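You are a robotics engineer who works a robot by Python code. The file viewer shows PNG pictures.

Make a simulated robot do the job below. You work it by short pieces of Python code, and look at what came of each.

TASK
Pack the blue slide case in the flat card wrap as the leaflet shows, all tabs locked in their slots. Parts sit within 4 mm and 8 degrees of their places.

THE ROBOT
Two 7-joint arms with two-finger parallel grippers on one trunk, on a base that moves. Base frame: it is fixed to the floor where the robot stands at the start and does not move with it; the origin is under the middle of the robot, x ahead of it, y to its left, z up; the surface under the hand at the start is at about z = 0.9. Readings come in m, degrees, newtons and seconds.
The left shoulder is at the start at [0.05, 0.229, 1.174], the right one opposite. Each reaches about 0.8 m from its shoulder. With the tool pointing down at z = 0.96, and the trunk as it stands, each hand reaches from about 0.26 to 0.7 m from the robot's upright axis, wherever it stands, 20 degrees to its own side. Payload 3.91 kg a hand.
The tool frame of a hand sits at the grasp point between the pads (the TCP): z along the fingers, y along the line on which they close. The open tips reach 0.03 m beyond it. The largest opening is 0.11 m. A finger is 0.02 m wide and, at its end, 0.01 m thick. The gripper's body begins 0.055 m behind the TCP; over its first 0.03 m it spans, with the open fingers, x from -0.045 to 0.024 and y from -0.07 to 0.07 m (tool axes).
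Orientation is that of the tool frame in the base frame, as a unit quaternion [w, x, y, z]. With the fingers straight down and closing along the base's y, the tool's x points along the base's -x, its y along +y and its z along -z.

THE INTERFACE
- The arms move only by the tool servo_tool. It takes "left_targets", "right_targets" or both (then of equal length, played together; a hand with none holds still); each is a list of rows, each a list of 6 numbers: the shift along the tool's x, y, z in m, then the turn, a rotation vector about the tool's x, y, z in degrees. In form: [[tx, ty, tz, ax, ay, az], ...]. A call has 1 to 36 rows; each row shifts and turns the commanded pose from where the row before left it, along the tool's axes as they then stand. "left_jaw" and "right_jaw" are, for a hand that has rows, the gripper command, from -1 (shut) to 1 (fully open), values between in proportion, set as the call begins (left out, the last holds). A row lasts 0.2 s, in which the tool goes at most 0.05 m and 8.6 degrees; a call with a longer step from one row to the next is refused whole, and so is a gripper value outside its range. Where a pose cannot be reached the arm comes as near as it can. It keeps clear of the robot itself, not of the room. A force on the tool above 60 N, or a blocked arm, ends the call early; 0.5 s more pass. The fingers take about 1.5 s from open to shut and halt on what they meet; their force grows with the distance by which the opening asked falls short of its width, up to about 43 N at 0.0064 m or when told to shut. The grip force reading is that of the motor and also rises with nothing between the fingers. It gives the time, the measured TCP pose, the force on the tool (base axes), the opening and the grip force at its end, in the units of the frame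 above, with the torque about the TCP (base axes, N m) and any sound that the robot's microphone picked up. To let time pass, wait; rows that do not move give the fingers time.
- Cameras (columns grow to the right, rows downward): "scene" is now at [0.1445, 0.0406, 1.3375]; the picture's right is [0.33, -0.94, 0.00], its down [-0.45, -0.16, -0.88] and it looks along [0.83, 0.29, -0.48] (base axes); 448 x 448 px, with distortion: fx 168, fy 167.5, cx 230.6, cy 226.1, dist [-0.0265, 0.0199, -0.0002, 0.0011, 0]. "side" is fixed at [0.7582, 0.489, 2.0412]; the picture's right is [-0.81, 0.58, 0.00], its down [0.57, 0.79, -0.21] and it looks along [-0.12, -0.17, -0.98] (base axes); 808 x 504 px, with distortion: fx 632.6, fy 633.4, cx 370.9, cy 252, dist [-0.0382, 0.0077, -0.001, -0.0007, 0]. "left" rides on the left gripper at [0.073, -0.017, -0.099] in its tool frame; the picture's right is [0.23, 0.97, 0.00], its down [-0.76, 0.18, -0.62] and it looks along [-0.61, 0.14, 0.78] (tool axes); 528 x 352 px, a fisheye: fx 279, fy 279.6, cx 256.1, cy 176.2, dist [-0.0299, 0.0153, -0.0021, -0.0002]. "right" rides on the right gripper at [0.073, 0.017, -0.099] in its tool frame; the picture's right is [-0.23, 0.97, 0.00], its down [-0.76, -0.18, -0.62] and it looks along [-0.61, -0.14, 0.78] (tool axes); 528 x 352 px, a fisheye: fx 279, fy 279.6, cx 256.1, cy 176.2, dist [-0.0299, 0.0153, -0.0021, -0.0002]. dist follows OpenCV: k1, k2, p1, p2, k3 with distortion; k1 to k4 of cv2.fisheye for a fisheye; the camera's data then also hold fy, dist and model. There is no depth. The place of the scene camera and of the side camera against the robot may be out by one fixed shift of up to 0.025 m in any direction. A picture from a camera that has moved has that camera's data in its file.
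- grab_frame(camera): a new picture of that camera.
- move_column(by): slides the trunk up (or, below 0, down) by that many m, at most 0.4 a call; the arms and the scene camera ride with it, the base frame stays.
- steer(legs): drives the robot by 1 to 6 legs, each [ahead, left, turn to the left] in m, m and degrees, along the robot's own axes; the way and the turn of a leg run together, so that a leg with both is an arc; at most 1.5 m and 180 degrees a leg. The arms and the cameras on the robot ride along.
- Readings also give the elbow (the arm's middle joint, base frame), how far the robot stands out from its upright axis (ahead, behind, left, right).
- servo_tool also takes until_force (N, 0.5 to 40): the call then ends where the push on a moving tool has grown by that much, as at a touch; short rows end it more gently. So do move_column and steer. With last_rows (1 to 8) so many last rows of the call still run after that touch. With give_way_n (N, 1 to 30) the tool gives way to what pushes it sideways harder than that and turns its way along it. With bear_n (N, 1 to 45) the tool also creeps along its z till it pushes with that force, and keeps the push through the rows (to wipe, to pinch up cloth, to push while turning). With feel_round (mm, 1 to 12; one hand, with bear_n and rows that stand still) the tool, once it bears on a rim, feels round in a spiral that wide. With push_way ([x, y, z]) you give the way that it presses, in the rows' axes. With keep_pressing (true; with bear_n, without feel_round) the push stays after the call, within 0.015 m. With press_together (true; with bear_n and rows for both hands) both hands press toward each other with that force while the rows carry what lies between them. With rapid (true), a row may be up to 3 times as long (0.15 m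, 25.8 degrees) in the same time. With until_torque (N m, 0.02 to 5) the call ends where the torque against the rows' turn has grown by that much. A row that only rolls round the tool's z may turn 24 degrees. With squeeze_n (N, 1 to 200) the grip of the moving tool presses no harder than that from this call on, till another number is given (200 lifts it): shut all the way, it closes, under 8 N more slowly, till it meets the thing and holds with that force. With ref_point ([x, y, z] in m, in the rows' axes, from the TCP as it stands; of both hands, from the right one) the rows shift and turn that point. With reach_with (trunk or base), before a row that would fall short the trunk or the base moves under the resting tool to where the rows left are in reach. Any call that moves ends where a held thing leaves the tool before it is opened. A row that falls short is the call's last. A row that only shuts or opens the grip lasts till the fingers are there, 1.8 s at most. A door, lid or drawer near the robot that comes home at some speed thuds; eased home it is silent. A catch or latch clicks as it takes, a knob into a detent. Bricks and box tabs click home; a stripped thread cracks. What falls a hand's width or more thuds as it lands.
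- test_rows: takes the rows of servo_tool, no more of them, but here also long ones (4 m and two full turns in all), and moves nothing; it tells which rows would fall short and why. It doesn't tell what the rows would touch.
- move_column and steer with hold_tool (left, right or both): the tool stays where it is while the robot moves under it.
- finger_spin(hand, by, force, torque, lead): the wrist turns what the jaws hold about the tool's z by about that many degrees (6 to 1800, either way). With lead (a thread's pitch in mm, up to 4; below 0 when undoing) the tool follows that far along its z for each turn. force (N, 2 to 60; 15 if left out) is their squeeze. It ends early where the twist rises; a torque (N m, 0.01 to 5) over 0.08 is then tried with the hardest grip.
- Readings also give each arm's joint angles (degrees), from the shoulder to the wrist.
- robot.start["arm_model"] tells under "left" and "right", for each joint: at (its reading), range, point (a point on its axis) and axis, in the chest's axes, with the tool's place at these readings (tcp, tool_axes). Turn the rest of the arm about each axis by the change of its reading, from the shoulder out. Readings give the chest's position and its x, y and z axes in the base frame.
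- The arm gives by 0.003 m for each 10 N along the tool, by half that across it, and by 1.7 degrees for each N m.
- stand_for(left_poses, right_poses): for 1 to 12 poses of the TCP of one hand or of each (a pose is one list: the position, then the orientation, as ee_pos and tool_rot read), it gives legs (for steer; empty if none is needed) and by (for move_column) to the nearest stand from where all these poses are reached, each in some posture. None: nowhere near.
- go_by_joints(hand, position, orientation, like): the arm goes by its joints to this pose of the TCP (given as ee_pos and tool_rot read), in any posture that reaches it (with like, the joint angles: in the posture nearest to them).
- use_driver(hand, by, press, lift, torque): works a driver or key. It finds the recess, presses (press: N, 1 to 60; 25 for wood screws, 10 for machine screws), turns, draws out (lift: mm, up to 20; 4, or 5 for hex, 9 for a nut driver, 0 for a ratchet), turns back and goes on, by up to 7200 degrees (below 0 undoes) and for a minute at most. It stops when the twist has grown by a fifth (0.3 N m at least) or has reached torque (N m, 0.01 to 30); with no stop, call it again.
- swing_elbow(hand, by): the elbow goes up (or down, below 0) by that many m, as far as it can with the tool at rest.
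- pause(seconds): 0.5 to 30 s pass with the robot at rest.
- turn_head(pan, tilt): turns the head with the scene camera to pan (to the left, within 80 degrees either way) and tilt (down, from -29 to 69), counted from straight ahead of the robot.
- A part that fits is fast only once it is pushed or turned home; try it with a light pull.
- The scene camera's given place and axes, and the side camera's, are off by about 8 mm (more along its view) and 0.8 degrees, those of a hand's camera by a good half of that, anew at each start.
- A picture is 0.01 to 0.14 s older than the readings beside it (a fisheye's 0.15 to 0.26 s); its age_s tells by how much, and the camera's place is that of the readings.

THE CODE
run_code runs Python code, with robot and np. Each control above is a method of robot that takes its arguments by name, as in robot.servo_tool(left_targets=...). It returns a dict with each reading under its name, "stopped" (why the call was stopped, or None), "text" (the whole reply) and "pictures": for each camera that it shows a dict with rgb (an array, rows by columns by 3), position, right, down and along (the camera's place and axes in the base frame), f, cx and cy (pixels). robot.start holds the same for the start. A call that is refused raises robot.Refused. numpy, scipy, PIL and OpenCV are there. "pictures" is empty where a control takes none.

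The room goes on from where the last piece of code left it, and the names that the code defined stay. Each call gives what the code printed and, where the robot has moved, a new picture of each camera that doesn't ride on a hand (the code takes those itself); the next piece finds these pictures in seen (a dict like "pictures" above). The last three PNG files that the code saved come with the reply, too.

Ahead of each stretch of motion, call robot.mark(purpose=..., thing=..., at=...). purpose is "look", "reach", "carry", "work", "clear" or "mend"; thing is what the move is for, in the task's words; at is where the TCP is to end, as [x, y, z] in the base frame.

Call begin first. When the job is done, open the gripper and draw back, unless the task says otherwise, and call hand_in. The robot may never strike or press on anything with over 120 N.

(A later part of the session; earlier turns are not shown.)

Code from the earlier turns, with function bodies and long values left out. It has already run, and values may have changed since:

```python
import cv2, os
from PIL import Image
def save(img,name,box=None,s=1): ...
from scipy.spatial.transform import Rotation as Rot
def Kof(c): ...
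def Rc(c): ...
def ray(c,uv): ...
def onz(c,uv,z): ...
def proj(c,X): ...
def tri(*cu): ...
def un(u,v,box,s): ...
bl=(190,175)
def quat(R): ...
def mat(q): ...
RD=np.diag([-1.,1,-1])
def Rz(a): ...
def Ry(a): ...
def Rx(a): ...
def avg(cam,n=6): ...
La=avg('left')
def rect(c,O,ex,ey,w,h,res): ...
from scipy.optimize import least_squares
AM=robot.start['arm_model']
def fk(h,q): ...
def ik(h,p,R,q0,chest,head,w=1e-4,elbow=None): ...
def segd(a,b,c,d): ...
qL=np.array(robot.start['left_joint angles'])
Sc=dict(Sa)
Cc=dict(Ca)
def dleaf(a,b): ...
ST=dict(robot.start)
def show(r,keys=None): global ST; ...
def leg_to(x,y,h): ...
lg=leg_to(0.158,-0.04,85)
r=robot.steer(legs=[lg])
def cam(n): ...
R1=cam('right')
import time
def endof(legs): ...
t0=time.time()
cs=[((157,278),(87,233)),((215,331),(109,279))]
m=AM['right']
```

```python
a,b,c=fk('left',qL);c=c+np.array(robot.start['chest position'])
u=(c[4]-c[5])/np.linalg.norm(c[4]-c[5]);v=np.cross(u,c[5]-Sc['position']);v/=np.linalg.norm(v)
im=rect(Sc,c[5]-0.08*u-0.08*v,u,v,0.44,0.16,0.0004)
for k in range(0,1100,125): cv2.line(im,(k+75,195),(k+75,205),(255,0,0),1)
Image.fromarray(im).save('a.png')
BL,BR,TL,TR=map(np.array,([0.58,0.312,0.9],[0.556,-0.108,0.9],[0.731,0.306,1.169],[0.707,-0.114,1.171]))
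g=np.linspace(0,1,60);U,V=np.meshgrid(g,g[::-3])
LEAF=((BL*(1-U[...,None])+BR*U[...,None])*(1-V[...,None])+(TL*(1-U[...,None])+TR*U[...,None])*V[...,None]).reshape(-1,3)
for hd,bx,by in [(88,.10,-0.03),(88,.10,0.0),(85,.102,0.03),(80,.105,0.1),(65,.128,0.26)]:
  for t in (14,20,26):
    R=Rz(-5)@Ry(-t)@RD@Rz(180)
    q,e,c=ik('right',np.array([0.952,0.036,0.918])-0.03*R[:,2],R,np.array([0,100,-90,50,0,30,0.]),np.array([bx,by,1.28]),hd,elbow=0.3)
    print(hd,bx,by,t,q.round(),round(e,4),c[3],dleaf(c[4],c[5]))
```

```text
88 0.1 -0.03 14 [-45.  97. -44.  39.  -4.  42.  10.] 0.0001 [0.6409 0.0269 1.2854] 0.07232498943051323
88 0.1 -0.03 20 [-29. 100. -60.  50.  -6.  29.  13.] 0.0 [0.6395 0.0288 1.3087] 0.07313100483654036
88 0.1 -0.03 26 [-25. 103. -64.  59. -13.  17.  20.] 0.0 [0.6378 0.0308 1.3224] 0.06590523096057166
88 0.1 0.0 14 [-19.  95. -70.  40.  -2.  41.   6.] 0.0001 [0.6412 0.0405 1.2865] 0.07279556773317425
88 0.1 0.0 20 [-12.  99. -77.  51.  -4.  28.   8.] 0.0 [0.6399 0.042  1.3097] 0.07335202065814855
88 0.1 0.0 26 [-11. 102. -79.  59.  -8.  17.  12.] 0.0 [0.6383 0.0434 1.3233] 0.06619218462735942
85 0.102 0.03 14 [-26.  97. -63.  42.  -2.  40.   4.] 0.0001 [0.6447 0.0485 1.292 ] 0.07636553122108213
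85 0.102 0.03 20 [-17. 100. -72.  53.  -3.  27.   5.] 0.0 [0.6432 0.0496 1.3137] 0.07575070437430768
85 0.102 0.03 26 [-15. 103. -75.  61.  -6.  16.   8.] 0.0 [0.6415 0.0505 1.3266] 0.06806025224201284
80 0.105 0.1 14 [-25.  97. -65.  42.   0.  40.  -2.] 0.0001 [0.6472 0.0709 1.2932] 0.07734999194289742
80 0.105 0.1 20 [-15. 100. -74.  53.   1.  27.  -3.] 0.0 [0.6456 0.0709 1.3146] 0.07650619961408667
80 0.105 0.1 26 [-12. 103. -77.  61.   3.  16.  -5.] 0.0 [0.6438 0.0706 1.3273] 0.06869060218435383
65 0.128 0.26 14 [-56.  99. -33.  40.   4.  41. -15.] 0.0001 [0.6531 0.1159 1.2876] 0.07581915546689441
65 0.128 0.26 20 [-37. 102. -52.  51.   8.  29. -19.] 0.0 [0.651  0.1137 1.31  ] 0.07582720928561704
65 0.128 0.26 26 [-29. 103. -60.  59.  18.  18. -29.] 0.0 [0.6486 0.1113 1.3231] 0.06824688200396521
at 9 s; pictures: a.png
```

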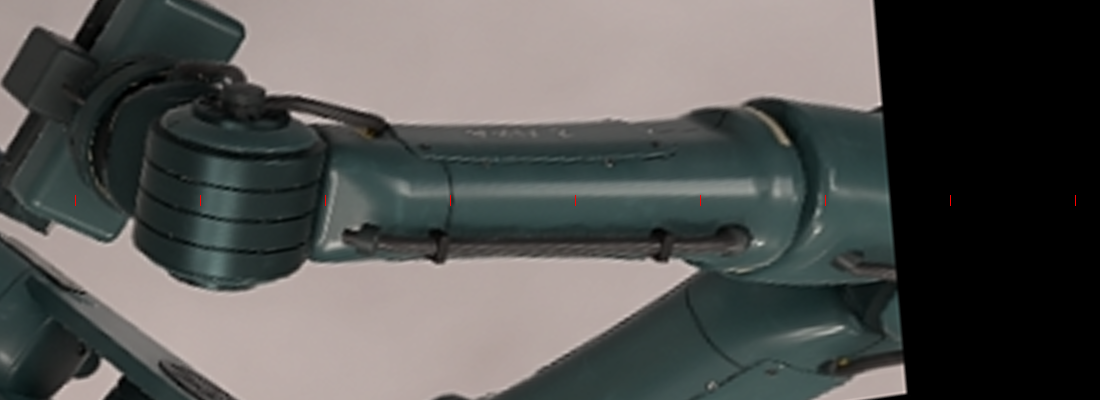

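```python
lg=leg_to(0.097,0.03,86);print(lg)
r=robot.steer(legs=[lg]);show(r)
def chest(): return np.array(ST['chest position']),np.degrees(np.arctan2(ST['chest axes'][0][1],ST['chest axes'][0][0]))
Rg=Rz(-5)@Ry(-17)@RD@Rz(180)
pg=np.array([0.953,0.036,0.918])-0.03*Rg[:,2]
ch,hd=chest()
q=np.array([-15,100,-75,50,0,30,0.])
for dz,dx in ((0,0),(0.06,-0.01),(0.12,-0.02),(0.2,-0.03),(0.26,-0.04)):
    q,e,c=ik('right',pg+[dx,0,dz],Rg,q,ch,hd,elbow=0.4)
    q0=np.array(ST['right_joint angles']);m=[]
    for s in np.linspace(0,1,21):
        a,b,cc=fk('right',q0+(q-q0)*s);a=Rz(hd)@a+ch;b=Rz(hd)@b;cc=cc@Rz(hd).T+ch
        m.append((min(dleaf(cc[4],cc[5]),dleaf(a+.03*b[:,2]+.06*b[:,1],a+.03*b[:,2]-.06*b[:,1])),a))
    print(dz,q.round(),e,c[3],dleaf(c[4],c[5]),min(x[0] for x in m),[x[1].round(2) for x in m[::4]])
```

```text
[0.07699519365288639, 0.026984266558642653, 26.799999999999997]
clock: 11.1
left_ee_pos: [-0.2676, 0.3918, 1.2588]
left_tool_rot: [0.0, -0.68, 0.733, 0.0]
left_ft_force: [0.0, -0.1, -0.3]
left_torque: [0.02, -0.02, -0.03]
left_finger_gap: 0.1099
left_grasp_force: 0.0
left_joint angles: [5.6, 118.5, 8.2, 113.0, 121.6, -91.0, 24.0]
left_elbow: [-0.3932, 0.1234, 1.4305]
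right_ee_pos: [0.4505, 0.4003, 1.3065]
right_tool_rot: [0.001, -0.68, 0.734, 0.0]
right_ft_force: [0.0, 0.8, -0.9]
right_torque: [0.03, 0.0, -0.01]
right_finger_gap: 0.1099
right_grasp_force: 0.1
right_joint angles: [120.2, 61.8, -87.9, 100.6, -69.2, 115.1, -136.3]
right_elbow: [0.6055, 0.1815, 1.3622]
trunk travel left (down, up): [-0.5, 0.003]
robot x, y, heading: [0.0993, 0.0329, 85.5]
stands out: [0.446, 0.295, 0.572, 0.556]
chest position: [0.1009, 0.0271, 1.2797]
chest axes: [[0.0762, 0.9971, 0.0005], [-0.9971, 0.0762, 0.0005], [0.0005, -0.0005, 1.0]]
head pan, tilt: [19.4, 28.6]
stops so far: 1
0 [-18.  98. -72.  46.  -2.  34.   4.] 6.949312277418694e-05 [0.6428 0.0494 1.3012] 0.0758442108268227 0.002845137181352118 [array([0.45, 0.4 , 1.31]), array([0.46, 0.42, 1.17]), array([0.52, 0.4 , 1.03]), array([0.63, 0.32, 0.92]), array([0.78, 0.17, 0.87]), array([0.94, 0.04, 0.95])]
0.06 [ -7. 109. -82.  58.  -2.  34.   4.] 4.634753131946823e-05 [0.6328 0.0497 1.361 ] 0.11623805583700246 0.002735696489871529 [array([0.45, 0.4 , 1.31]), array([0.47, 0.41, 1.17]), array([0.52, 0.38, 1.05]), array([0.63, 0.3 , 0.94]), array([0.78, 0.16, 0.92]), array([0.93, 0.04, 1.01])]
0.12 [ -5. 118. -85.  65.  -1.  37.   4.] 3.434785086349677e-05 [0.6151 0.0501 1.4096] 0.1533216340832339 0.003566445907680579 [array([0.45, 0.4 , 1.31]), array([0.47, 0.4 , 1.17]), array([0.53, 0.36, 1.05]), array([0.64, 0.27, 0.97]), array([0.78, 0.14, 0.96]), array([0.92, 0.04, 1.07])]
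0.2 [ -3. 129. -86.  68.  -1.  44.   4.] 2.554868153489349e-05 [0.5876 0.0508 1.4577] 0.20779694787890887 0.0023386817262065532 [array([0.45, 0.4 , 1.31]), array([0.49, 0.39, 1.17]), array([0.55, 0.34, 1.06]), array([0.65, 0.24, 1.  ]), array([0.79, 0.11, 1.02]), array([0.91, 0.04, 1.15])]
0.26 [ -2. 135. -87.  68.  -1.  50.   4.] 2.084607848349483e-05 [0.5648 0.0514 1.4865] 0.2526250226852438 0.0017821952983075962 [array([0.45, 0.4 , 1.31]), array([0.49, 0.38, 1.17]), array([0.56, 0.32, 1.07]), array([0.67, 0.21, 1.02]), array([0.79, 0.09, 1.06]), array([0.9 , 0.04, 1.21])]
at 11 s; pictures: scene, side
```

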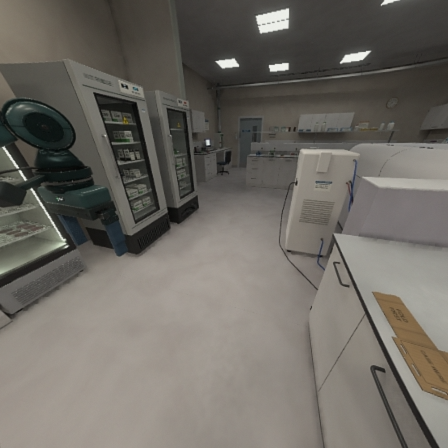

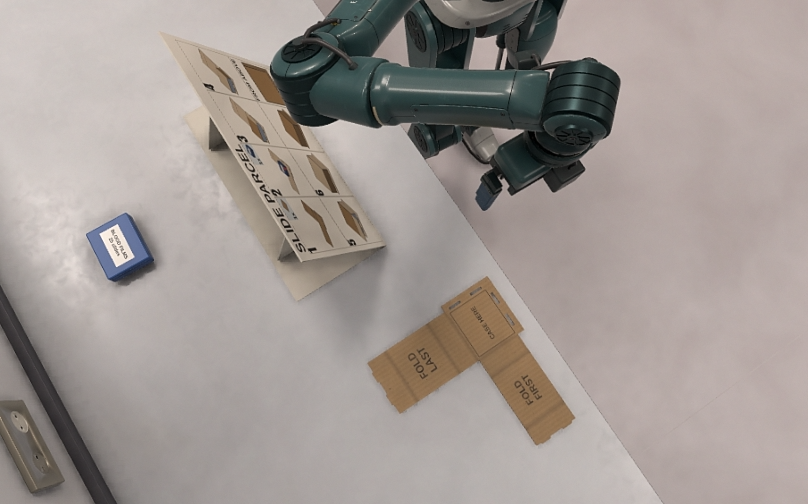

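```python
from scipy.spatial.transform import Slerp
def pose(h): return np.array(ST[h+'_ee_pos'],float),mat(ST[h+'_tool_rot'])
def dense(p0,R0,wps,step=0.035,ang=7.5,n=None):
    # even steps along way points [(p,R),...]
    ps=[p0]+[np.array(w[0],float) for w in wps];Rs=[R0]+[w[1] for w in wps]
    t=[0]
    for i in range(1,len(ps)):
        a=np.degrees(Rot.from_matrix(Rs[i-1].T@Rs[i]).magnitude())
        t.append(t[-1]+max(np.linalg.norm(ps[i]-ps[i-1])/step,a/ang,1e-4))
    n=n or max(1,int(np.ceil(t[-1])))
    ts=np.linspace(0,t[-1],n+1)[1:];sl=Slerp(t,Rot.from_matrix(np.array(Rs)));ps=np.array(ps)
    return [(np.array([np.interp(s,t,ps[:,k]) for k in range(3)]),sl(min(s,t[-1])).as_matrix()) for s in ts]
def torows(p0,R0,seq):
    rows=[]
    for p,R in seq:
        rows.append([float(x) for x in np.r_[R0.T@(p-p0),np.degrees(Rot.from_matrix(R0.T@R).as_rotvec())]]);p0,R0=p,R
    return rows
def rows(h,wps,**k):
    p0,R0=pose(h);return torows(p0,R0,dense(p0,R0,wps,**k))
def upd(r):
    ST.update({k:v for k,v in r.items() if k!='pictures'});return r
p0,R0=pose('right')
print(np.degrees(Rot.from_matrix(Rg@R0.T).as_rotvec()))
```

```text
[-14.4933 -12.1845  88.6409]
at 11 s; pictures: none, as the robot has not moved
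```

```python
seq=[]
p1=np.array([0.89,0.04,1.265])
for s in np.linspace(0,1,35)[1:]:
    p=p0+(p1-p0)*s+np.array([0.03,0.03,0.012])*np.sin(np.pi*s)
    seq.append((p,Rz(-5)@Ry(-17*s)@Rz(5)@Rz(85.6-270.6*s)@RD))
print(np.round(seq[-1][1]-Rg,3).max())
rw=torows(p0,R0,seq);o=robot.test_rows(right_targets=rw);print(o['text'])
if 'would fall short' not in o['text']:
    r=robot.servo_tool(right_targets=rw);show(r)
    R2=cam('right');save(R2['rgb'],'a.png',None,2)
```

```text
0.0
right hand would fall short: row 9, 10, 11, 12, 13, 14, 15, 17, 34 (row 9: joint 1, 6 at its end (1 is at the shoulder); short by 0.009 m and 4.0 degrees; another posture of the arm reaches the last pose; with reach_with the robot looks for a place from which the rows are in reach)
at 11 s; pictures: scene, side
```

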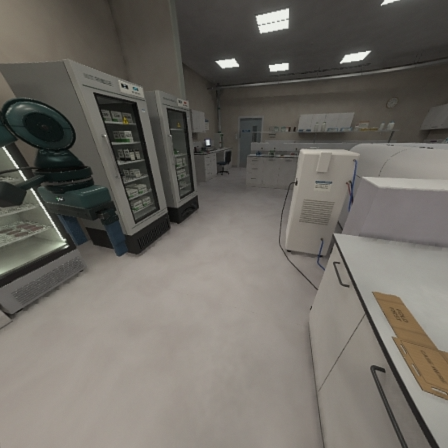

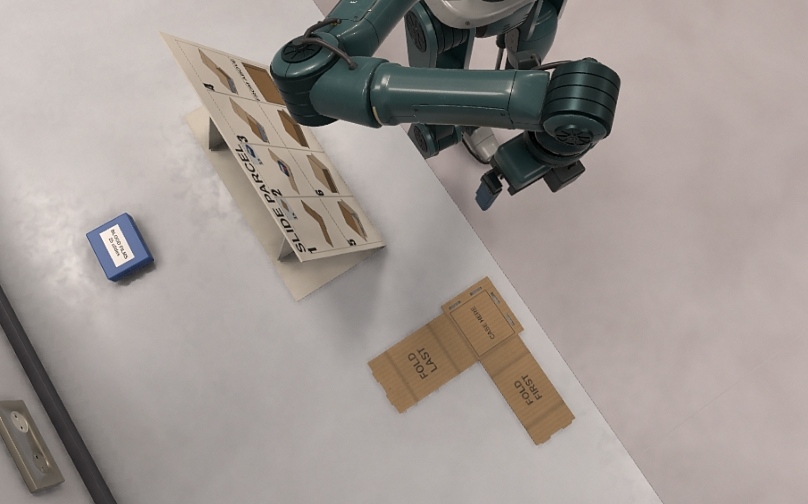

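```python
q0=np.array(ST['right_joint angles']);ch,hd=chest()
def jpath(h,q0,q,n=21):
    out=[]
    for s in np.linspace(0,1,n):
        a,b,cc=fk(h,q0+(q-q0)*s);out.append((Rz(hd)@a+ch,Rz(hd)@b,cc@Rz(hd).T+ch))
    return out
for p1 in ([0.88,0.05,1.27],[0.85,0.2,1.25],[0.82,0.35,1.22],[0.84,0.3,1.18],[0.7,0.45,1.25]):
  for j3 in (10,-20,-50):
    yaw=np.degrees(np.arctan2(p1[1]-0.06,p1[0]-.333))
    R=Rz(yaw)@Ry(-17)@RD@Rz(180)
    q,e,c=ik('right',p1,R,np.array([20,120,j3,70,-60,70,-20.]),ch,hd,w=3e-3)
    J=jpath('right',q0,q)
    cl=min(min(dleaf(cc[3],cc[5]),dleaf(a+.03*b[:,2]+.06*b[:,1],a+.03*b[:,2]-.06*b[:,1]),dleaf(a,cc[5])) for a,b,cc in J)
    print(p1,q.round(),round(e,4),c[3].round(2),'minz',round(min(a[2] for a,b,cc in J),3),'clear',round(cl,3),J[10][0].round(2))
```

```text
[0.88, 0.05, 1.27] [ 36. 136. -65.  71. -59.  72.  30.] 0.0001 [ 0.55 -0.08  1.45] minz 1.119 clear 0.003 [0.67 0.31 1.13]
[0.88, 0.05, 1.27] [ 32. 137. -67.  71. -53.  69.  28.] 0.0001 [ 0.55 -0.06  1.47] minz 1.107 clear 0.003 [0.67 0.3  1.12]
[0.88, 0.05, 1.27] [ 27. 139. -69.  71. -47.  66.  26.] 0.0001 [ 0.54 -0.05  1.48] minz 1.096 clear 0.002 [0.66 0.29 1.11]
[0.85, 0.2, 1.25] [ 22. 130. -48.  77. -59.  68.  33.] 0.0001 [ 0.58 -0.02  1.46] minz 1.129 clear 0.002 [0.64 0.34 1.14]
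[0.85, 0.2, 1.25] [ 19. 132. -49.  77. -55.  66.  31.] 0.0001 [ 0.57 -0.01  1.47] minz 1.122 clear 0.002 [0.64 0.33 1.13]
[0.85, 0.2, 1.25] [ 15. 134. -51.  77. -50.  63.  29.] 0.0001 [0.56 0.   1.48] minz 1.114 clear 0.002 [0.64 0.32 1.12]
[0.82, 0.35, 1.22] [ -4. 118. -13.  69. -67.  70.  32.] 0.0001 [0.61 0.07 1.42] minz 1.139 clear 0.022 [0.64 0.37 1.15]
[0.82, 0.35, 1.22] [ -8. 124. -20.  69. -56.  65.  29.] 0.0001 [0.6  0.08 1.44] minz 1.129 clear 0.008 [0.64 0.36 1.13]
[0.82, 0.35, 1.22] [-11. 129. -25.  69. -47.  60.  25.] 0.0001 [0.58 0.09 1.46] minz 1.12 clear 0.003 [0.65 0.34 1.12]
[0.84, 0.3, 1.18] [  7. 118. -31.  74. -66.  63.  34.] 0.0001 [0.61 0.04 1.42] minz 1.11 clear 0.01 [0.63 0.38 1.13]
[0.84, 0.3, 1.18] [  3. 120. -32.  74. -61.  61.  33.] 0.0001 [0.61 0.05 1.43] minz 1.104 clear 0.011 [0.63 0.37 1.12]
[0.84, 0.3, 1.18] [ -1. 123. -34.  74. -55.  57.  30.] 0.0001 [0.6  0.06 1.44] minz 1.099 clear 0.002 [0.63 0.36 1.11]
[0.7, 0.45, 1.25] [-18. 131.   0.  77. -56.  66.  31.] 0.0001 [0.57 0.12 1.47] minz 1.171 clear 0.036 [0.64 0.35 1.17]
[0.7, 0.45, 1.25] [-19. 137.  -7.  77. -46.  61.  27.] 0.0001 [0.55 0.13 1.49] minz 1.164 clear 0.023 [0.64 0.34 1.16]
[0.7, 0.45, 1.25] [-20. 142. -13.  77. -37.  58.  22.] 0.0001 [0.53 0.15 1.5 ] minz 1.159 clear 0.011 [0.65 0.33 1.16]
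at 11 s; pictures: none, as the robot has not moved
```

```python
import itertools
res=[]
for j1,j2,j3,j4,j6 in itertools.product((10,25,40,55),(125,135),(-10,-25,-40,-55),(70,85),(60,75)):
    q=np.array([j1,j2,j3,j4,-70,j6,20.]);J=jpath('right',q0,q,11)
    mz=min(a[2] for a,b,cc in J);pe=J[-1][0];u=(pe-J[0][0]);u/=np.linalg.norm(u)
    dev=max(np.linalg.norm(np.cross(a-J[0][0],u)) for a,b,cc in J)
    if mz>1.245 and mz>min(pe[2],1.306)-0.04 and dev<0.17: res.append((round(np.linalg.norm(pe-[0.88,0.05,1.25]),3),q,pe.round(3),J[-1][1][:,2].round(2),round(mz,3),round(dev,3),round(min(cc[3][2] for a,b,cc in J),3)))
res.sort(key=lambda a:a[0])
for x in res[:10]: print(x)
```

```text
(np.float64(0.267), array([ 55., 125., -25.,  70., -70.,  75.,  20.]), array([0.841, 0.193, 1.472]), array([ 0.43,  0.69, -0.58]), np.float64(1.282), np.float64(0.122), np.float64(1.291))
(np.float64(0.285), array([ 55., 135., -25.,  70., -70.,  75.,  20.]), array([0.833, 0.122, 1.522]), array([ 0.58,  0.61, -0.53]), np.float64(1.281), np.float64(0.153), np.float64(1.29))
(np.float64(0.295), array([ 55., 135., -25.,  85., -70.,  75.,  20.]), array([0.776, 0.187, 1.49 ]), array([ 0.5 ,  0.62, -0.61]), np.float64(1.278), np.float64(0.129), np.float64(1.29))
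(np.float64(0.299), array([ 55., 125., -25.,  85., -70.,  75.,  20.]), array([0.772, 0.248, 1.447]), array([ 0.34,  0.68, -0.65]), np.float64(1.279), np.float64(0.102), np.float64(1.291))
(np.float64(0.309), array([ 55., 125., -25.,  70., -70.,  60.,  20.]), array([0.861, 0.208, 1.515]), array([ 0.53,  0.77, -0.35]), np.float64(1.289), np.float64(0.132), np.float64(1.291))
(np.float64(0.329), array([ 55., 135., -25.,  70., -70.,  60.,  20.]), array([0.851, 0.135, 1.567]), array([ 0.67,  0.68, -0.3 ]), np.float64(1.287), np.float64(0.163), np.float64(1.29))
(np.float64(0.337), array([ 55., 135., -25.,  85., -70.,  60.,  20.]), array([0.787, 0.209, 1.532]), array([ 0.56,  0.74, -0.38]), np.float64(1.284), np.float64(0.136), np.float64(1.29))
(np.float64(0.34), array([ 55., 125., -25.,  85., -70.,  60.,  20.]), array([0.784, 0.272, 1.488]), array([ 0.41,  0.81, -0.43]), np.float64(1.286), np.float64(0.108), np.float64(1.291))
(np.float64(0.344), array([ 40., 125., -10.,  70., -70.,  75.,  20.]), array([0.802, 0.254, 1.515]), array([ 0.42,  0.7 , -0.57]), np.float64(1.281), np.float64(0.135), np.float64(1.29))
(np.float64(0.354), array([ 55., 125., -10.,  70., -70.,  75.,  20.]), array([0.796, 0.186, 1.567]), array([ 0.43,  0.83, -0.36]), np.float64(1.304), np.float64(0.127), np.float64(1.293))
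at 11 s; pictures: none, as the robot has not moved
```

```python
from scipy.spatial import cKDTree
LK=cKDTree(LEAF)
HP=np.array([[x,y,z] for x,y,z in [(0,.065,.03),(0,-.065,.03),(0,0,.03),(0,.07,-.02),(0,-.07,-.02),(-.045,.07,-.055),(-.045,-.07,-.055),(.024,.07,-.055),(.024,-.07,-.055),(.1,.03,-.09),(.1,-.03,-.09)]])
def clr(a,b): return LK.query(a+HP@b.T)[0].min()
rng=np.random.default_rng(0);res=[]
pt=np.array([0.89,0.04,1.2])
for i in range(2500):
    q=rng.uniform([-10,115,-50,60,-85,55,0],[55,142,20,100,-50,95,30]);J=jpath('right',q0,q,9)
    P_=np.array([a for a,b,c in J]);pe=P_[-1]
    if P_[:,2].min()<min(pe[2],1.306)-0.04: continue
    u=(pe-P_[0]);u/=np.linalg.norm(u)
    if np.linalg.norm(np.cross(P_-P_[0],u),axis=1).max()>0.15: continue
    c1=min(clr(a,b) for a,b,c in J)
    if c1<0.06: continue
    c2=min(clr(a,b) for a,b in dense(pe,J[-1][1],[(pt,Rg)],n=12))
    if c2<0.05: continue
    res.append((round(np.linalg.norm(np.diff(P_,axis=0),axis=1).sum()+np.linalg.norm(pe-pt),3),q.round(),pe.round(3),J[-1][1][:,2].round(2),round(P_[:,2].min(),3),round(c1,3),round(c2,3)))
res.sort(key=lambda a:a[0])
for x in res[:10]: print(x)
```

```text
(np.float64(0.675), array([ 54., 118., -21.,  99., -72.,  92.,  27.]), array([0.676, 0.278, 1.371]), array([ 0.16,  0.46, -0.87]), np.float64(1.274), np.float64(0.115), np.float64(0.1))
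(np.float64(0.708), array([ 54., 120., -21.,  95., -74.,  90.,   6.]), array([0.711, 0.262, 1.396]), array([ 0.24,  0.51, -0.83]), np.float64(1.277), np.float64(0.131), np.float64(0.113))
(np.float64(0.718), array([ 46., 115., -18.,  87., -73.,  87.,   0.]), array([0.729, 0.303, 1.381]), array([ 0.17,  0.53, -0.83]), np.float64(1.268), np.float64(0.124), np.float64(0.112))
(np.float64(0.725), array([ 44., 116., -13.,  88., -69.,  90.,  11.]), array([0.702, 0.299, 1.398]), array([ 0.12,  0.53, -0.84]), np.float64(1.274), np.float64(0.13), np.float64(0.114))
(np.float64(0.725), array([ 53., 117., -20.,  92., -56.,  77.,  27.]), array([0.666, 0.32 , 1.417]), array([-0.07,  0.74, -0.67]), np.float64(1.286), np.float64(0.157), np.float64(0.121))
(np.float64(0.734), array([ 53., 134., -26.,  97., -60.,  87.,  12.]), array([0.69 , 0.216, 1.408]), array([ 0.22,  0.48, -0.85]), np.float64(1.266), np.float64(0.109), np.float64(0.116))
(np.float64(0.736), array([ 54., 115., -24.,  73., -71.,  90.,  13.]), array([0.796, 0.245, 1.393]), array([ 0.15,  0.59, -0.79]), np.float64(1.277), np.float64(0.114), np.float64(0.132))
(np.float64(0.744), array([ 50., 131., -25.,  90., -51.,  85.,  27.]), array([0.685, 0.246, 1.418]), array([ 0.04,  0.57, -0.82]), np.float64(1.268), np.float64(0.11), np.float64(0.125))
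(np.float64(0.746), array([ 43., 118., -13.,  93., -76.,  82.,   4.]), array([0.71 , 0.316, 1.402]), array([ 0.28,  0.56, -0.78]), np.float64(1.269), np.float64(0.136), np.float64(0.113))
(np.float64(0.748), array([ 54., 124., -22.,  86., -72.,  91.,  24.]), array([0.748, 0.222, 1.419]), array([ 0.27,  0.5 , -0.82]), np.float64(1.276), np.float64(0.113), np.float64(0.132))
at 11 s; pictures: none, as the robot has not moved
```

```python
q=np.array([46,120,-19,94,-78,92,15.]);J=jpath('right',q0,q,15)
print([a.round(3) for a,b,c in J[::2]],min(clr(a,b) for a,b,c in J))
r=robot.go_by_joints(hand='right',position=J[-1][0].tolist(),orientation=quat(J[-1][1]),like=q.tolist());show(r)
rw=rows('right',[([0.85,0.11,1.27],Rz(10)@Rg),([0.905,0.04,1.17],Rg)])
print(len(rw),robot.test_rows(right_targets=rw)['text'])
print(robot.test_rows(right_targets=rows('right',[([0.85,0.11,1.27],Rz(10)@Rg),([0.905,0.04,1.17],Rg),(pg,Rg)]))['text'])
R2=cam('right');save(R2['rgb'],'a.png',None,2)
```

```text
[array([0.451, 0.4  , 1.306]), array([0.487, 0.4  , 1.285]), array([0.532, 0.39 , 1.268]), array([0.582, 0.37 , 1.259]), array([0.632, 0.343, 1.263]), array([0.676, 0.311, 1.283]), array([0.708, 0.283, 1.321]), array([0.722, 0.268, 1.375])] 0.09991297138612945
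clock: 14.5
left_ee_pos: [-0.2674, 0.3935, 1.2565]
left_tool_rot: [0.0, -0.68, 0.733, -0.001]
left_ft_force: [-0.8, 0.1, 0.5]
left_torque: [-0.01, -0.02, 0.05]
left_finger_gap: 0.1099
left_grasp_force: 0.0
left_joint angles: [5.5, 118.5, 8.2, 113.0, 121.5, -91.0, 24.0]
left_elbow: [-0.3951, 0.1223, 1.4324]
right_ee_pos: [0.7213, 0.2686, 1.3759]
right_tool_rot: [-0.084, 0.838, 0.487, 0.232]
right_ft_force: [-0.3, 0.2, -0.8]
right_torque: [0.03, 0.0, -0.03]
right_finger_gap: 0.1099
right_grasp_force: 0.3
right_joint angles: [46.4, 120.3, -19.6, 94.1, -78.0, 91.7, 15.0]
right_elbow: [0.5926, -0.0548, 1.3991]
trunk travel left (down, up): [-0.5, 0.003]
robot x, y, heading: [0.0992, 0.0331, 85.6]
stands out: [0.381, 0.295, 0.572, 0.673]
chest position: [0.0999, 0.0282, 1.2795]
chest axes: [[0.0757, 0.9971, 0.0], [-0.9971, 0.0757, -0.0001], [-0.0001, 0.0, 1.0]]
head pan, tilt: [19.4, 28.6]
stops so far: 1
12 every row is in reach
every row is in reach
at 15 s; pictures: scene, side, a.png
```

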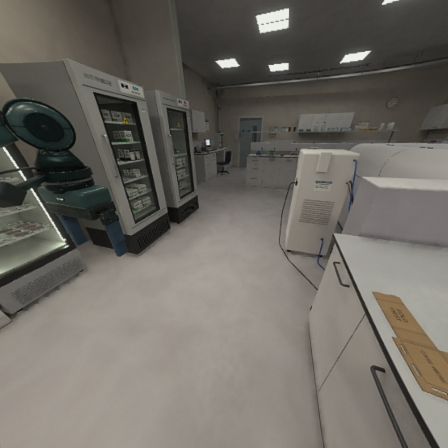

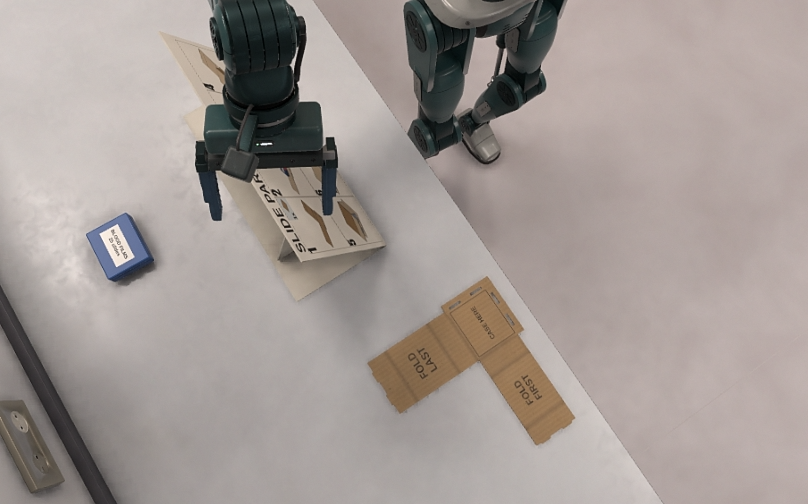

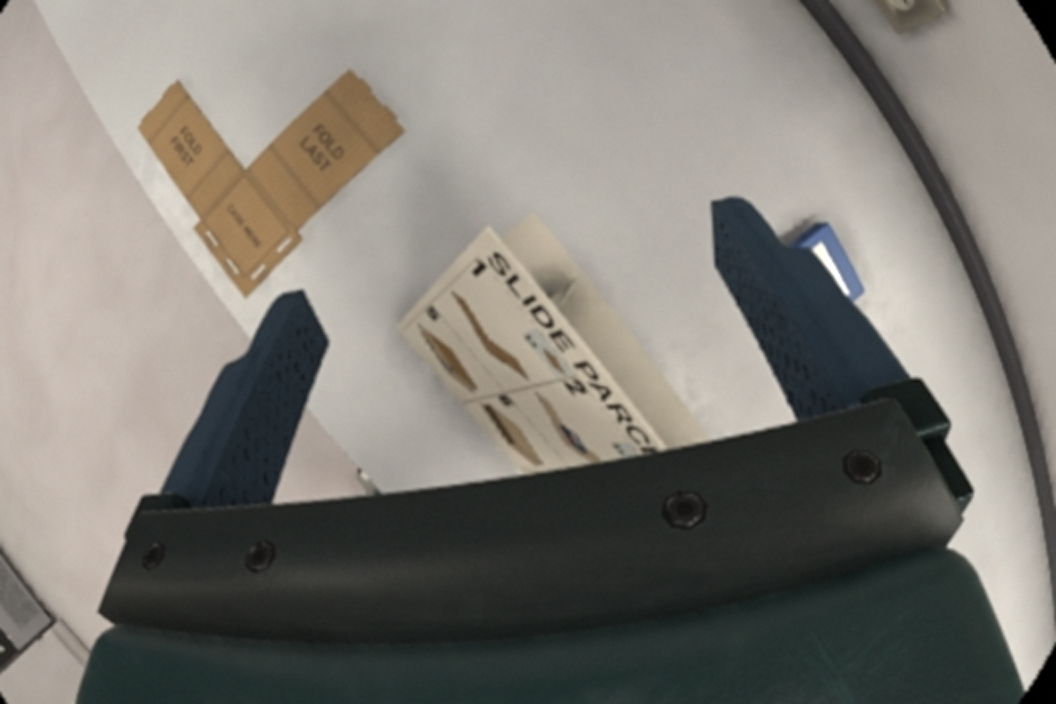

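```python
VIEWS=[]
def view(h,n=1):
    c=cam(h) if n==1 else avg(h,n);c=dict(c);c['tcp']=pose(h);c['hand']=h;c['gap']=ST[h+'_finger_gap'];VIEWS.append(c);return c
R2=view('right',3)
def brief(r,h):
    upd(r);print(h,'pos',r[h+'_ee_pos'],'F',r[h+'_ft_force'],'T',r[h+'_torque'],'gap',r[h+'_finger_gap'],r[h+'_grasp_force'],'q',r[h+'_joint angles'],'el',r[h+'_elbow'],'chest',r['chest position'],'stop',r['stopped'])
    known=('clock','left_','right_','trunk travel','robot x','stands out','chest','head pan','stops so far')
    for ln in r['text'].split('\n'):
        if not ln.startswith(known): print('  >>',ln)
def go(h,wps,step=0.035,ang=7.5,n=None,jaw=None,hold=0,**k):
    rw=rows(h,wps,step=step,ang=ang,n=n)+[[0]*6]*hold
    a={h+'_targets':rw}
    if jaw is not None: a[h+'_jaw']=float(np.clip(jaw/0.055-1,-1,1))
    r=robot.servo_tool(**a,**k);brief(r,h);return r
def armpts(h):
    ch,hd=chest();a,b,c=fk(h,ST[h+'_joint angles']);return c@Rz(hd).T+ch
r=go('right',[([0.85,0.11,1.27],Rz(10)@Rg),([0.90,0.045,1.18],Rg),([0.915,0.04,1.12],Rg)])
c=armpts('right');print(dleaf(c[4],c[5]),dleaf(c[1],c[3]))
R3=view('right',3);save(R3['rgb'],'a.png',None,2)
```

```text
right pos [0.9175, 0.04, 1.1187] F [-1.0, 0.2, 0.7] T [0.03, 0.03, -0.02] gap 0.1099 0.0 q [66.0, 121.3, -84.0, 67.0, -83.6, 67.8, 38.2] el [0.5998, -0.0889, 1.3386] chest [0.1, 0.0282, 1.279] stop None
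  >> right joints allow a turn about the tool's z of: [130.0, -210.0]
0.15430760983325564 0.20209696023778367
at 18 s; pictures: scene, side, a.png
```

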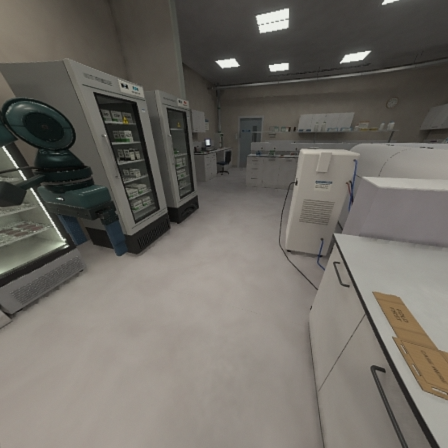

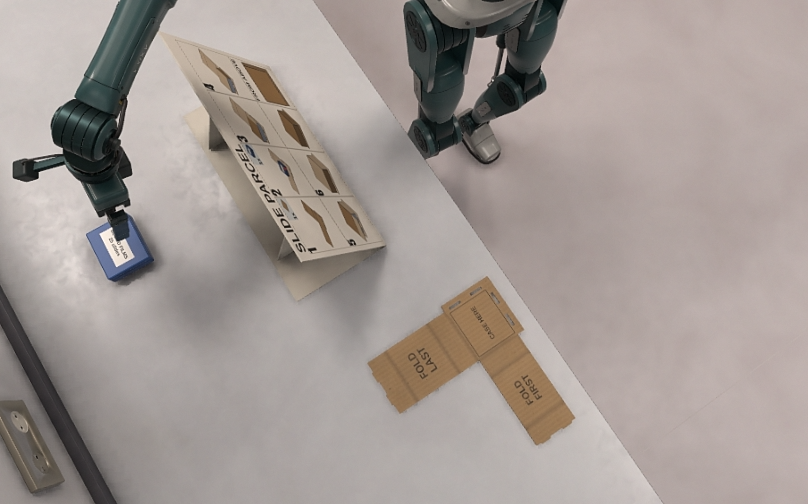

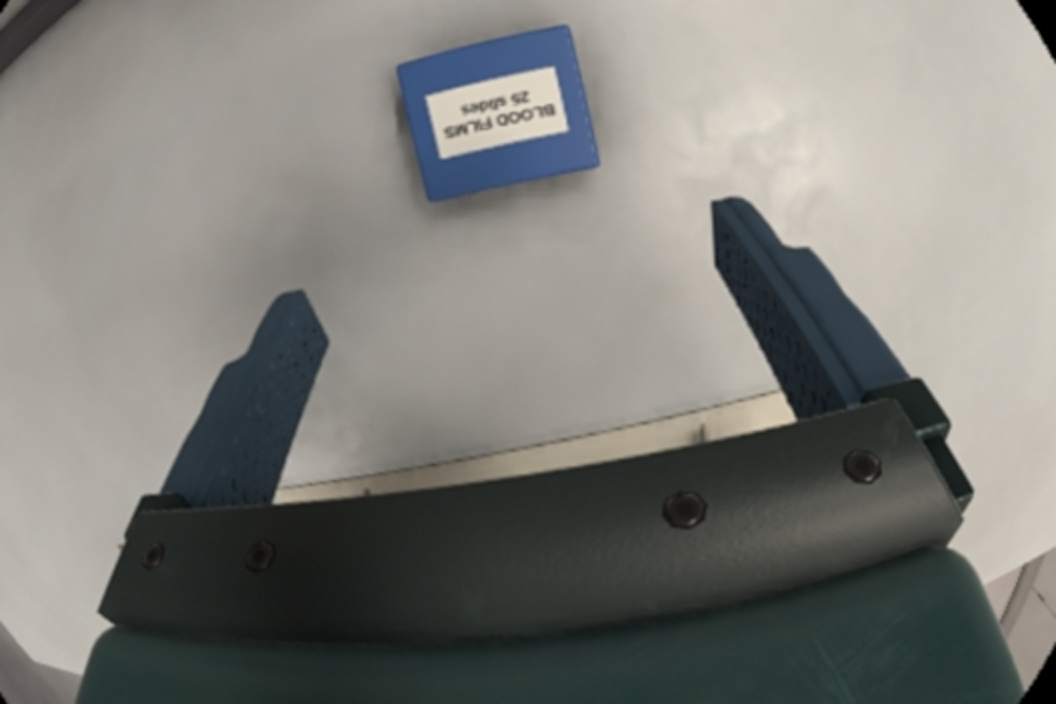

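```python
print(onz(R3,[un(*p,(0,0),2) for p in [(396,67),(569,24),(600,165),(429,202)]],0.933))
r=robot.swing_elbow(hand='right',by=0.105);brief(r,'right')
if ST['right_elbow'][2]>1.39:
    r=go('right',[([0.935,0.038,1.03],Rg)],step=0.025)
c=armpts('right');print(dleaf(c[4],c[5]),dleaf(c[1],c[3]))
R4=view('right',3);save(R4['rgb'],'a.png',None,2)
```

```text
[[ 1.0236  0.0877  0.933 ]
 [ 1.0169 -0.008   0.933 ]
 [ 0.9372 -0.0013  0.933 ]
 [ 0.9446  0.0939  0.933 ]]
right pos [0.9176, 0.0406, 1.12] F [-0.6, 0.2, 0.2] T [0.0, -0.01, 0.01] gap 0.1099 0.2 q [6.4, 124.9, -84.7, 67.3, -17.3, 42.0, 13.0] el [0.5947, 0.0259, 1.4396] chest [0.1, 0.0281, 1.279] stop None
right pos [0.9335, 0.0367, 1.0306] F [-0.8, -0.4, -0.3] T [0.01, -0.02, 0.04] gap 0.1099 0.1 q [7.4, 111.3, -87.0, 58.2, -16.8, 37.6, 12.4] el [0.6244, 0.03, 1.3713] chest [0.1, 0.0281, 1.2791] stop None
  >> right joints allow a turn about the tool's z of: [190.0, -200.0]
0.13039470948268606 0.22056318851473378
at 22 s; pictures: scene, side, a.png
```

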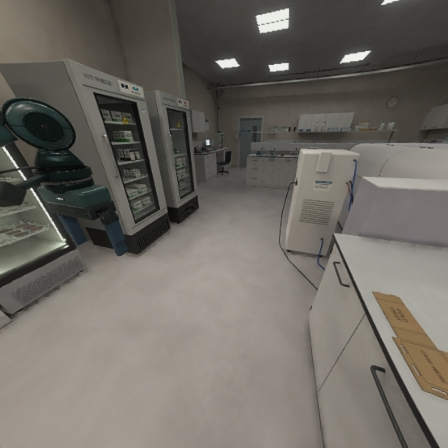

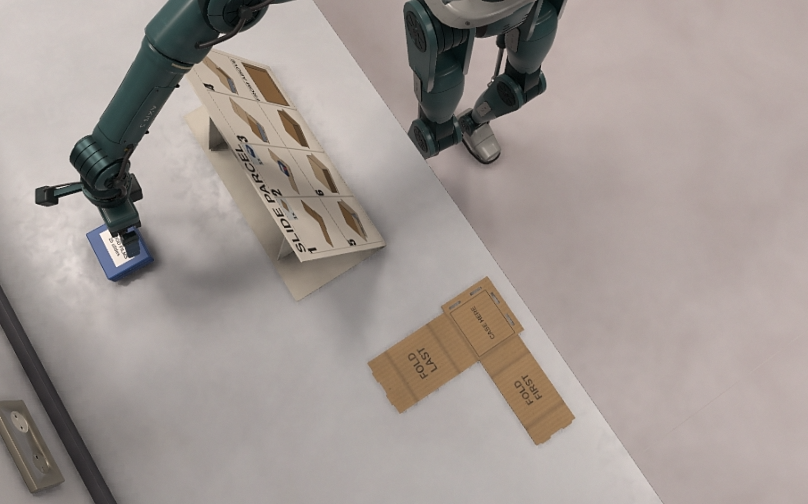

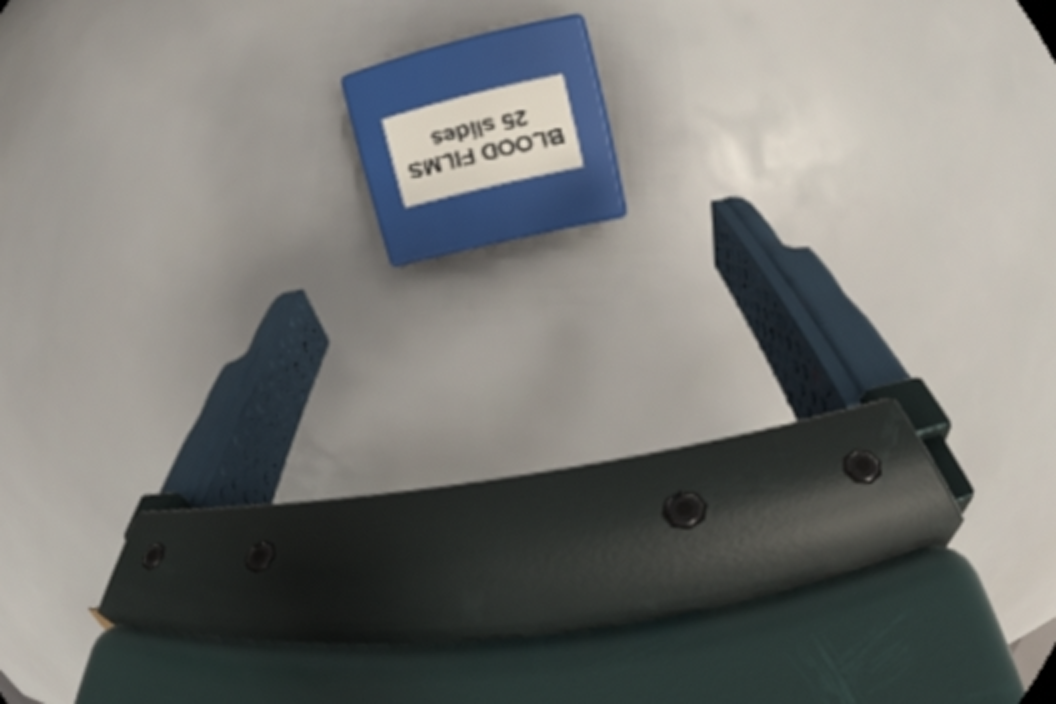

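```python
def sub(c,pts,w=3):
    g=cv2.cvtColor(c['rgb'],cv2.COLOR_RGB2GRAY).astype(np.float32)
    return cv2.cornerSubPix(g,np.float32(pts).reshape(-1,1,2),(w,w),(-1,-1),(3,40,0.001)).reshape(-1,2)
u2=lambda L:[un(*p,(0,0),2) for p in L]
R3['lab']=sub(R3,u2([(425,96),(555,66),(569,131),(440,160)]));R4['lab']=sub(R4,u2([(382,118),(562,73),(584,166),(405,208)]))
for i in range(4): print(tri((R3,R3['lab'][i]),(R4,R4['lab'][i])))
for z in (0.928,0.933,0.938):
    for c in (R3,R4):
        X=onz(c,c['lab'],z);print(z,X.mean(0),np.linalg.norm(X-np.roll(X,1,0),axis=1),np.degrees(np.arctan2(*(X[0]+X[3]-X[1]-X[2])[:2])))
p,R=R4['tcp']
print('cam in tool',R.T@(R4['position']-p),Rc(R4)@R)
T=np.array([[x,y,0.03] for y in(-.055,.055) for x in (-.01,.01)])
uv=proj(R4,p+T@R.T);print(uv)
def over(c,box,s,pts=(),lines=()):
    im=cv2.resize(c['rgb'][box[1]:box[3],box[0]:box[2]],None,fx=s,fy=s,interpolation=cv2.INTER_CUBIC)
    f=lambda X:((proj(c,X)-box[:2]+.5)*s-.5)
    if len(pts):
        for q in f(pts): cv2.circle(im,(int(round(q[0])),int(round(q[1]))),2,(255,0,0),-1)
    for L in lines:
        L=np.array(L);D=np.vstack([np.linspace(L[i],L[i+1],10) for i in range(len(L)-1)])
        cv2.polylines(im,[(f(D)*16).round().astype(np.int32)],False,(255,0,0),1,cv2.LINE_AA,4)
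    return im
def put(im,n): Image.fromarray(im).save(n)
put(np.hstack([over(R4,(110,130,180,200),8,p+T@R.T),over(R4,(340,85,410,155),8,p+T@R.T)]),'a.png')
```

```text
(array([1.0009, 0.0767, 0.9361]), [np.float64(0.0005438504446734777), np.float64(0.0005438504446732738)])
(array([0.9931, 0.0081, 0.9542]), [np.float64(0.00016232933107383142), np.float64(0.0001623293310738386)])
(array([0.96  , 0.0106, 0.9466]), [np.float64(0.00010258198595483209), np.float64(0.00010258198595483745)])
(array([0.9651, 0.0788, 0.9381]), [np.float64(0.0005736090148643816), np.float64(0.0005736090148645349)])
0.928 [0.9813 0.044  0.928 ] [0.0368 0.0719 0.0365 0.0716] 4.703280254088438
0.928 [0.98   0.0443 0.928 ] [0.0372 0.0721 0.0372 0.0716] 4.407556632836839
0.933 [0.9809 0.0436 0.933 ] [0.0362 0.0708 0.0359 0.0704] 4.70328025408848
0.933 [0.9799 0.0437 0.933 ] [0.0363 0.0705 0.0364 0.07  ] 4.40755663283689
0.938 [0.9805 0.0432 0.938 ] [0.0356 0.0696 0.0353 0.0693] 4.7032802540884315
0.938 [0.9797 0.0431 0.938 ] [0.0355 0.0688 0.0355 0.0683] 4.40755663283694
cam in tool [ 0.0725  0.015  -0.0977] [[-0.2269  0.9739  0.0007]
 [-0.7616 -0.1769 -0.6235]
 [-0.6071 -0.142   0.7819]]
[[172.819  168.6792]
 [159.4165 140.813 ]
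 [361.0693 132.682 ]
 [359.7658  99.8439]]
at 22 s; pictures: a.png
```

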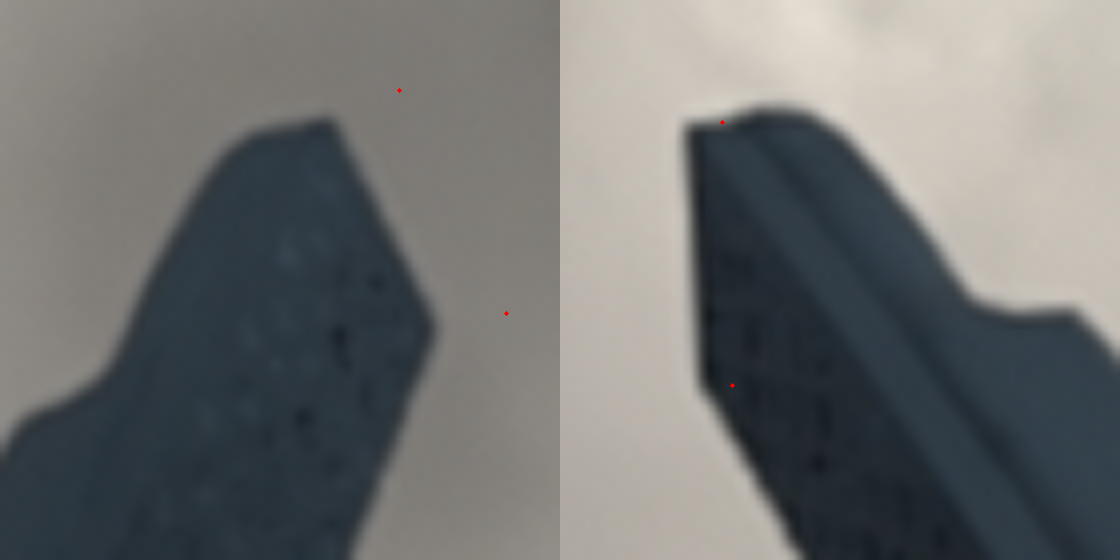

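```python
La['tcp']=(np.array(robot.start['left_ee_pos']),mat(robot.start['left_tool_rot']));La['hand']='left'
p,R=La['tcp'];print(proj(La,p+T@R.T),R.T@(La['position']-p))
put(np.hstack([over(La,(110,85,180,155),8,p+T@R.T),over(La,(325,130,395,200),8,p+T@R.T)]),'a.png')
for c in VIEWS:
    p,R=c['tcp'];print(R.T@(c['position']-p),(Rc(c)@R).ravel())
CT={'right':np.array([0.073,0.017,-0.099]),'left':np.array([0.073,-0.017,-0.099])}
def orth(M): u,s,v=np.linalg.svd(M);return u@v
CR={'right':orth(np.mean([Rc(c)@c['tcp'][1] for c in VIEWS],0))}
CR['left']=np.diag([-1,1,1])@CR['right']@np.diag([1,-1,1])
CAL={'right':np.zeros(6),'left':np.zeros(6)}
def fix(c,x=None):
    x=CAL[c['hand']] if x is None else x
    d=dict(c);M=Rc(c);d['position']=np.array(c['position'])+M.T@x[:3]
    d['right'],d['down'],d['along']=Rot.from_rotvec(x[3:]).as_matrix()@M
    return d
def toolcam(h):
    d=dict(R4);d['hand']=h;d['position']=CT[h];d['right'],d['down'],d['along']=CR[h];return d
TIP={'right':np.array([un(437,327,(110,130),8),un(332,116,(110,130),8),un(701-560,385,(340,85),8),un(684-560,122,(340,85),8)])}
def caltip(h):
    f=lambda x:np.r_[(proj(fix(toolcam(h),x),T)-TIP[h]).ravel()/0.5,x[:3]/0.004,x[3:]/0.006]
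    s=least_squares(f,np.zeros(6));print(h,s.x,s.fun[:8]*.5);CAL[h]=s.x
caltip('right')
for z in (0.928,0.933,0.938):
    for c in (R3,R4):
        X=onz(fix(c),c['lab'],z);print(z,X.mean(0),np.linalg.norm(X-np.roll(X,1,0),axis=1))
```

```text
[[153.3209 135.9732]
 [154.7022 103.3574]
 [340.7955 171.9658]
 [354.3142 144.4581]] [ 0.0741 -0.0165 -0.0971]
[ 0.0745  0.0163 -0.098 ] [-0.2258  0.9742 -0.0021 -0.7608 -0.1776 -0.6241 -0.6084 -0.1393  0.7813]
[ 0.0737  0.0155 -0.1002] [-0.2259  0.9742 -0.0004 -0.7607 -0.1766 -0.6247 -0.6085 -0.1408  0.781 ]
[ 0.0725  0.015  -0.0977] [-0.2269  0.9739  0.0007 -0.7616 -0.1769 -0.6235 -0.6071 -0.142   0.7819]
right [ 0.0017 -0.0017  0.0051  0.0016 -0.0004 -0.0052] [ 0.6901  0.7561 -0.4117 -0.9538 -0.3281  0.557   0.0657 -0.3291]
0.928 [0.9795 0.0418 0.928 ] [0.0361 0.0706 0.0358 0.0703]
0.928 [0.9787 0.0421 0.928 ] [0.0362 0.0703 0.0363 0.0698]
0.933 [0.9791 0.0414 0.933 ] [0.0355 0.0694 0.0352 0.0691]
0.933 [0.9785 0.0415 0.933 ] [0.0354 0.0686 0.0354 0.0681]
0.938 [0.9787 0.0411 0.938 ] [0.0349 0.0683 0.0346 0.068 ]
0.938 [0.9784 0.0409 0.938 ] [0.0345 0.0669 0.0346 0.0665]
at 22 s; pictures: a.png
```

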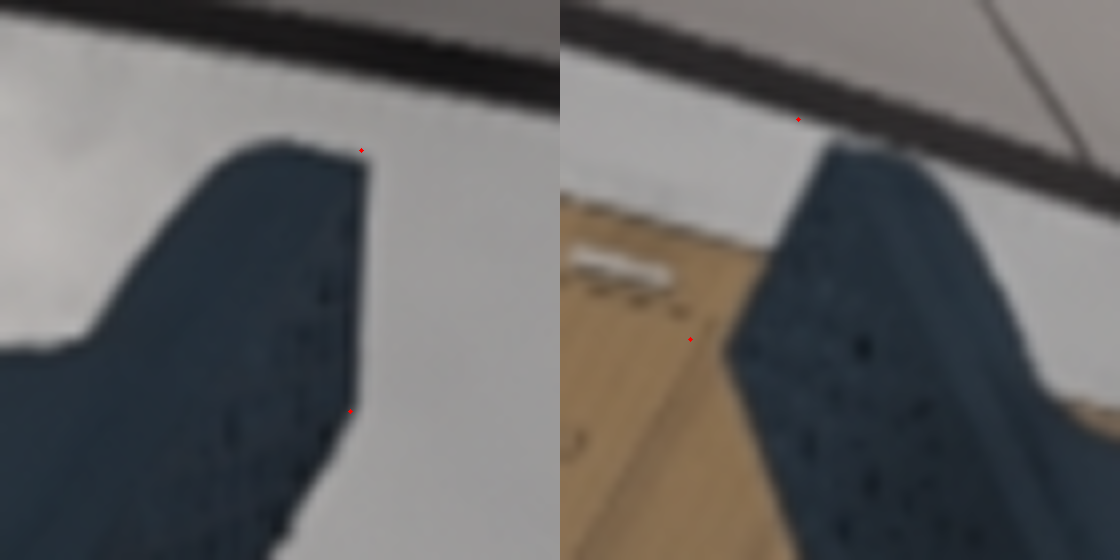

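```python
TIP['left']=np.array([un(356,408,(110,85),8),un(369,159,(110,85),8),un(724-560,350,(325,130),8),un(829-560,144,(325,130),8)])
caltip('left')
Rg=Rz(-4.6)@Ry(-17)@RD@Rz(180)
pg=np.array([0.956,0.0432,0.9145])-0.03*Rg[:,2]
q,e,c=ik('right',pg,Rg,np.array(ST['right_joint angles']),*chest());print(pg,q,e,dleaf(c[4],c[5]))
r=go('right',[(pg+[-0.002,0,0.035],Rg)],step=0.02)
c=armpts('right');print(dleaf(c[4],c[5]))
R5=view('right',3);save(R5['rgb'],'a.png',None,2)
R5['lab']=sub(R5,proj(fix(R5),onz(fix(R4),R4['lab'],0.931)),5);X=onz(fix(R5),R5['lab'],0.931);print(X.mean(0),np.linalg.norm(X-np.roll(X,1,0),axis=1))
if dleaf(c[4],c[5])>0.085 and abs(X.mean(0)[1]-0.0415)<0.003:
    r=go('right',[(pg,Rg)],step=0.008,until_force=5)
    c=armpts('right');print(dleaf(c[4],c[5]))
    R6=view('right',3);save(R6['rgb'],'b.png',None,2)
```

```text
left [-0.0003 -0.0035  0.0033  0.0027  0.0013  0.0065] [ 0.2191  1.146   0.1067 -0.8477 -0.6496  0.8289  0.2935 -1.0746]
[0.9473 0.0439 0.9432] [  7.3623  95.9236 -87.2825  43.9299 -16.8015  35.9533  11.2907] 4.7706269353002424e-08 0.07076480356911459
right pos [0.9455, 0.043, 0.9773] F [-0.6, -0.1, -0.1] T [-0.02, 0.0, 0.01] gap 0.1099 0.1 q [6.5, 101.6, -86.1, 49.2, -17.7, 36.4, 12.3] el [0.6386, 0.0351, 1.3226] chest [0.1001, 0.0282, 1.2791] stop None
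  >> right joints allow a turn about the tool's z of: [180.0, -190.0]
0.09458833855993865
[0.9784 0.0411 0.931 ] [0.0355 0.069  0.0353 0.0688]
right pos [0.9482, 0.044, 0.945] F [-0.5, -0.6, 1.1] T [-0.01, 0.0, -0.03] gap 0.1099 0.1 q [6.7, 95.8, -86.9, 43.6, -15.7, 36.1, 10.6] el [0.6408, 0.0377, 1.2916] chest [0.1001, 0.0282, 1.279] stop None
  >> right joints allow a turn about the tool's z of: [160.0, -190.0]
0.07067083747119579
at 24 s; pictures: scene, side, a.png, b.png
```

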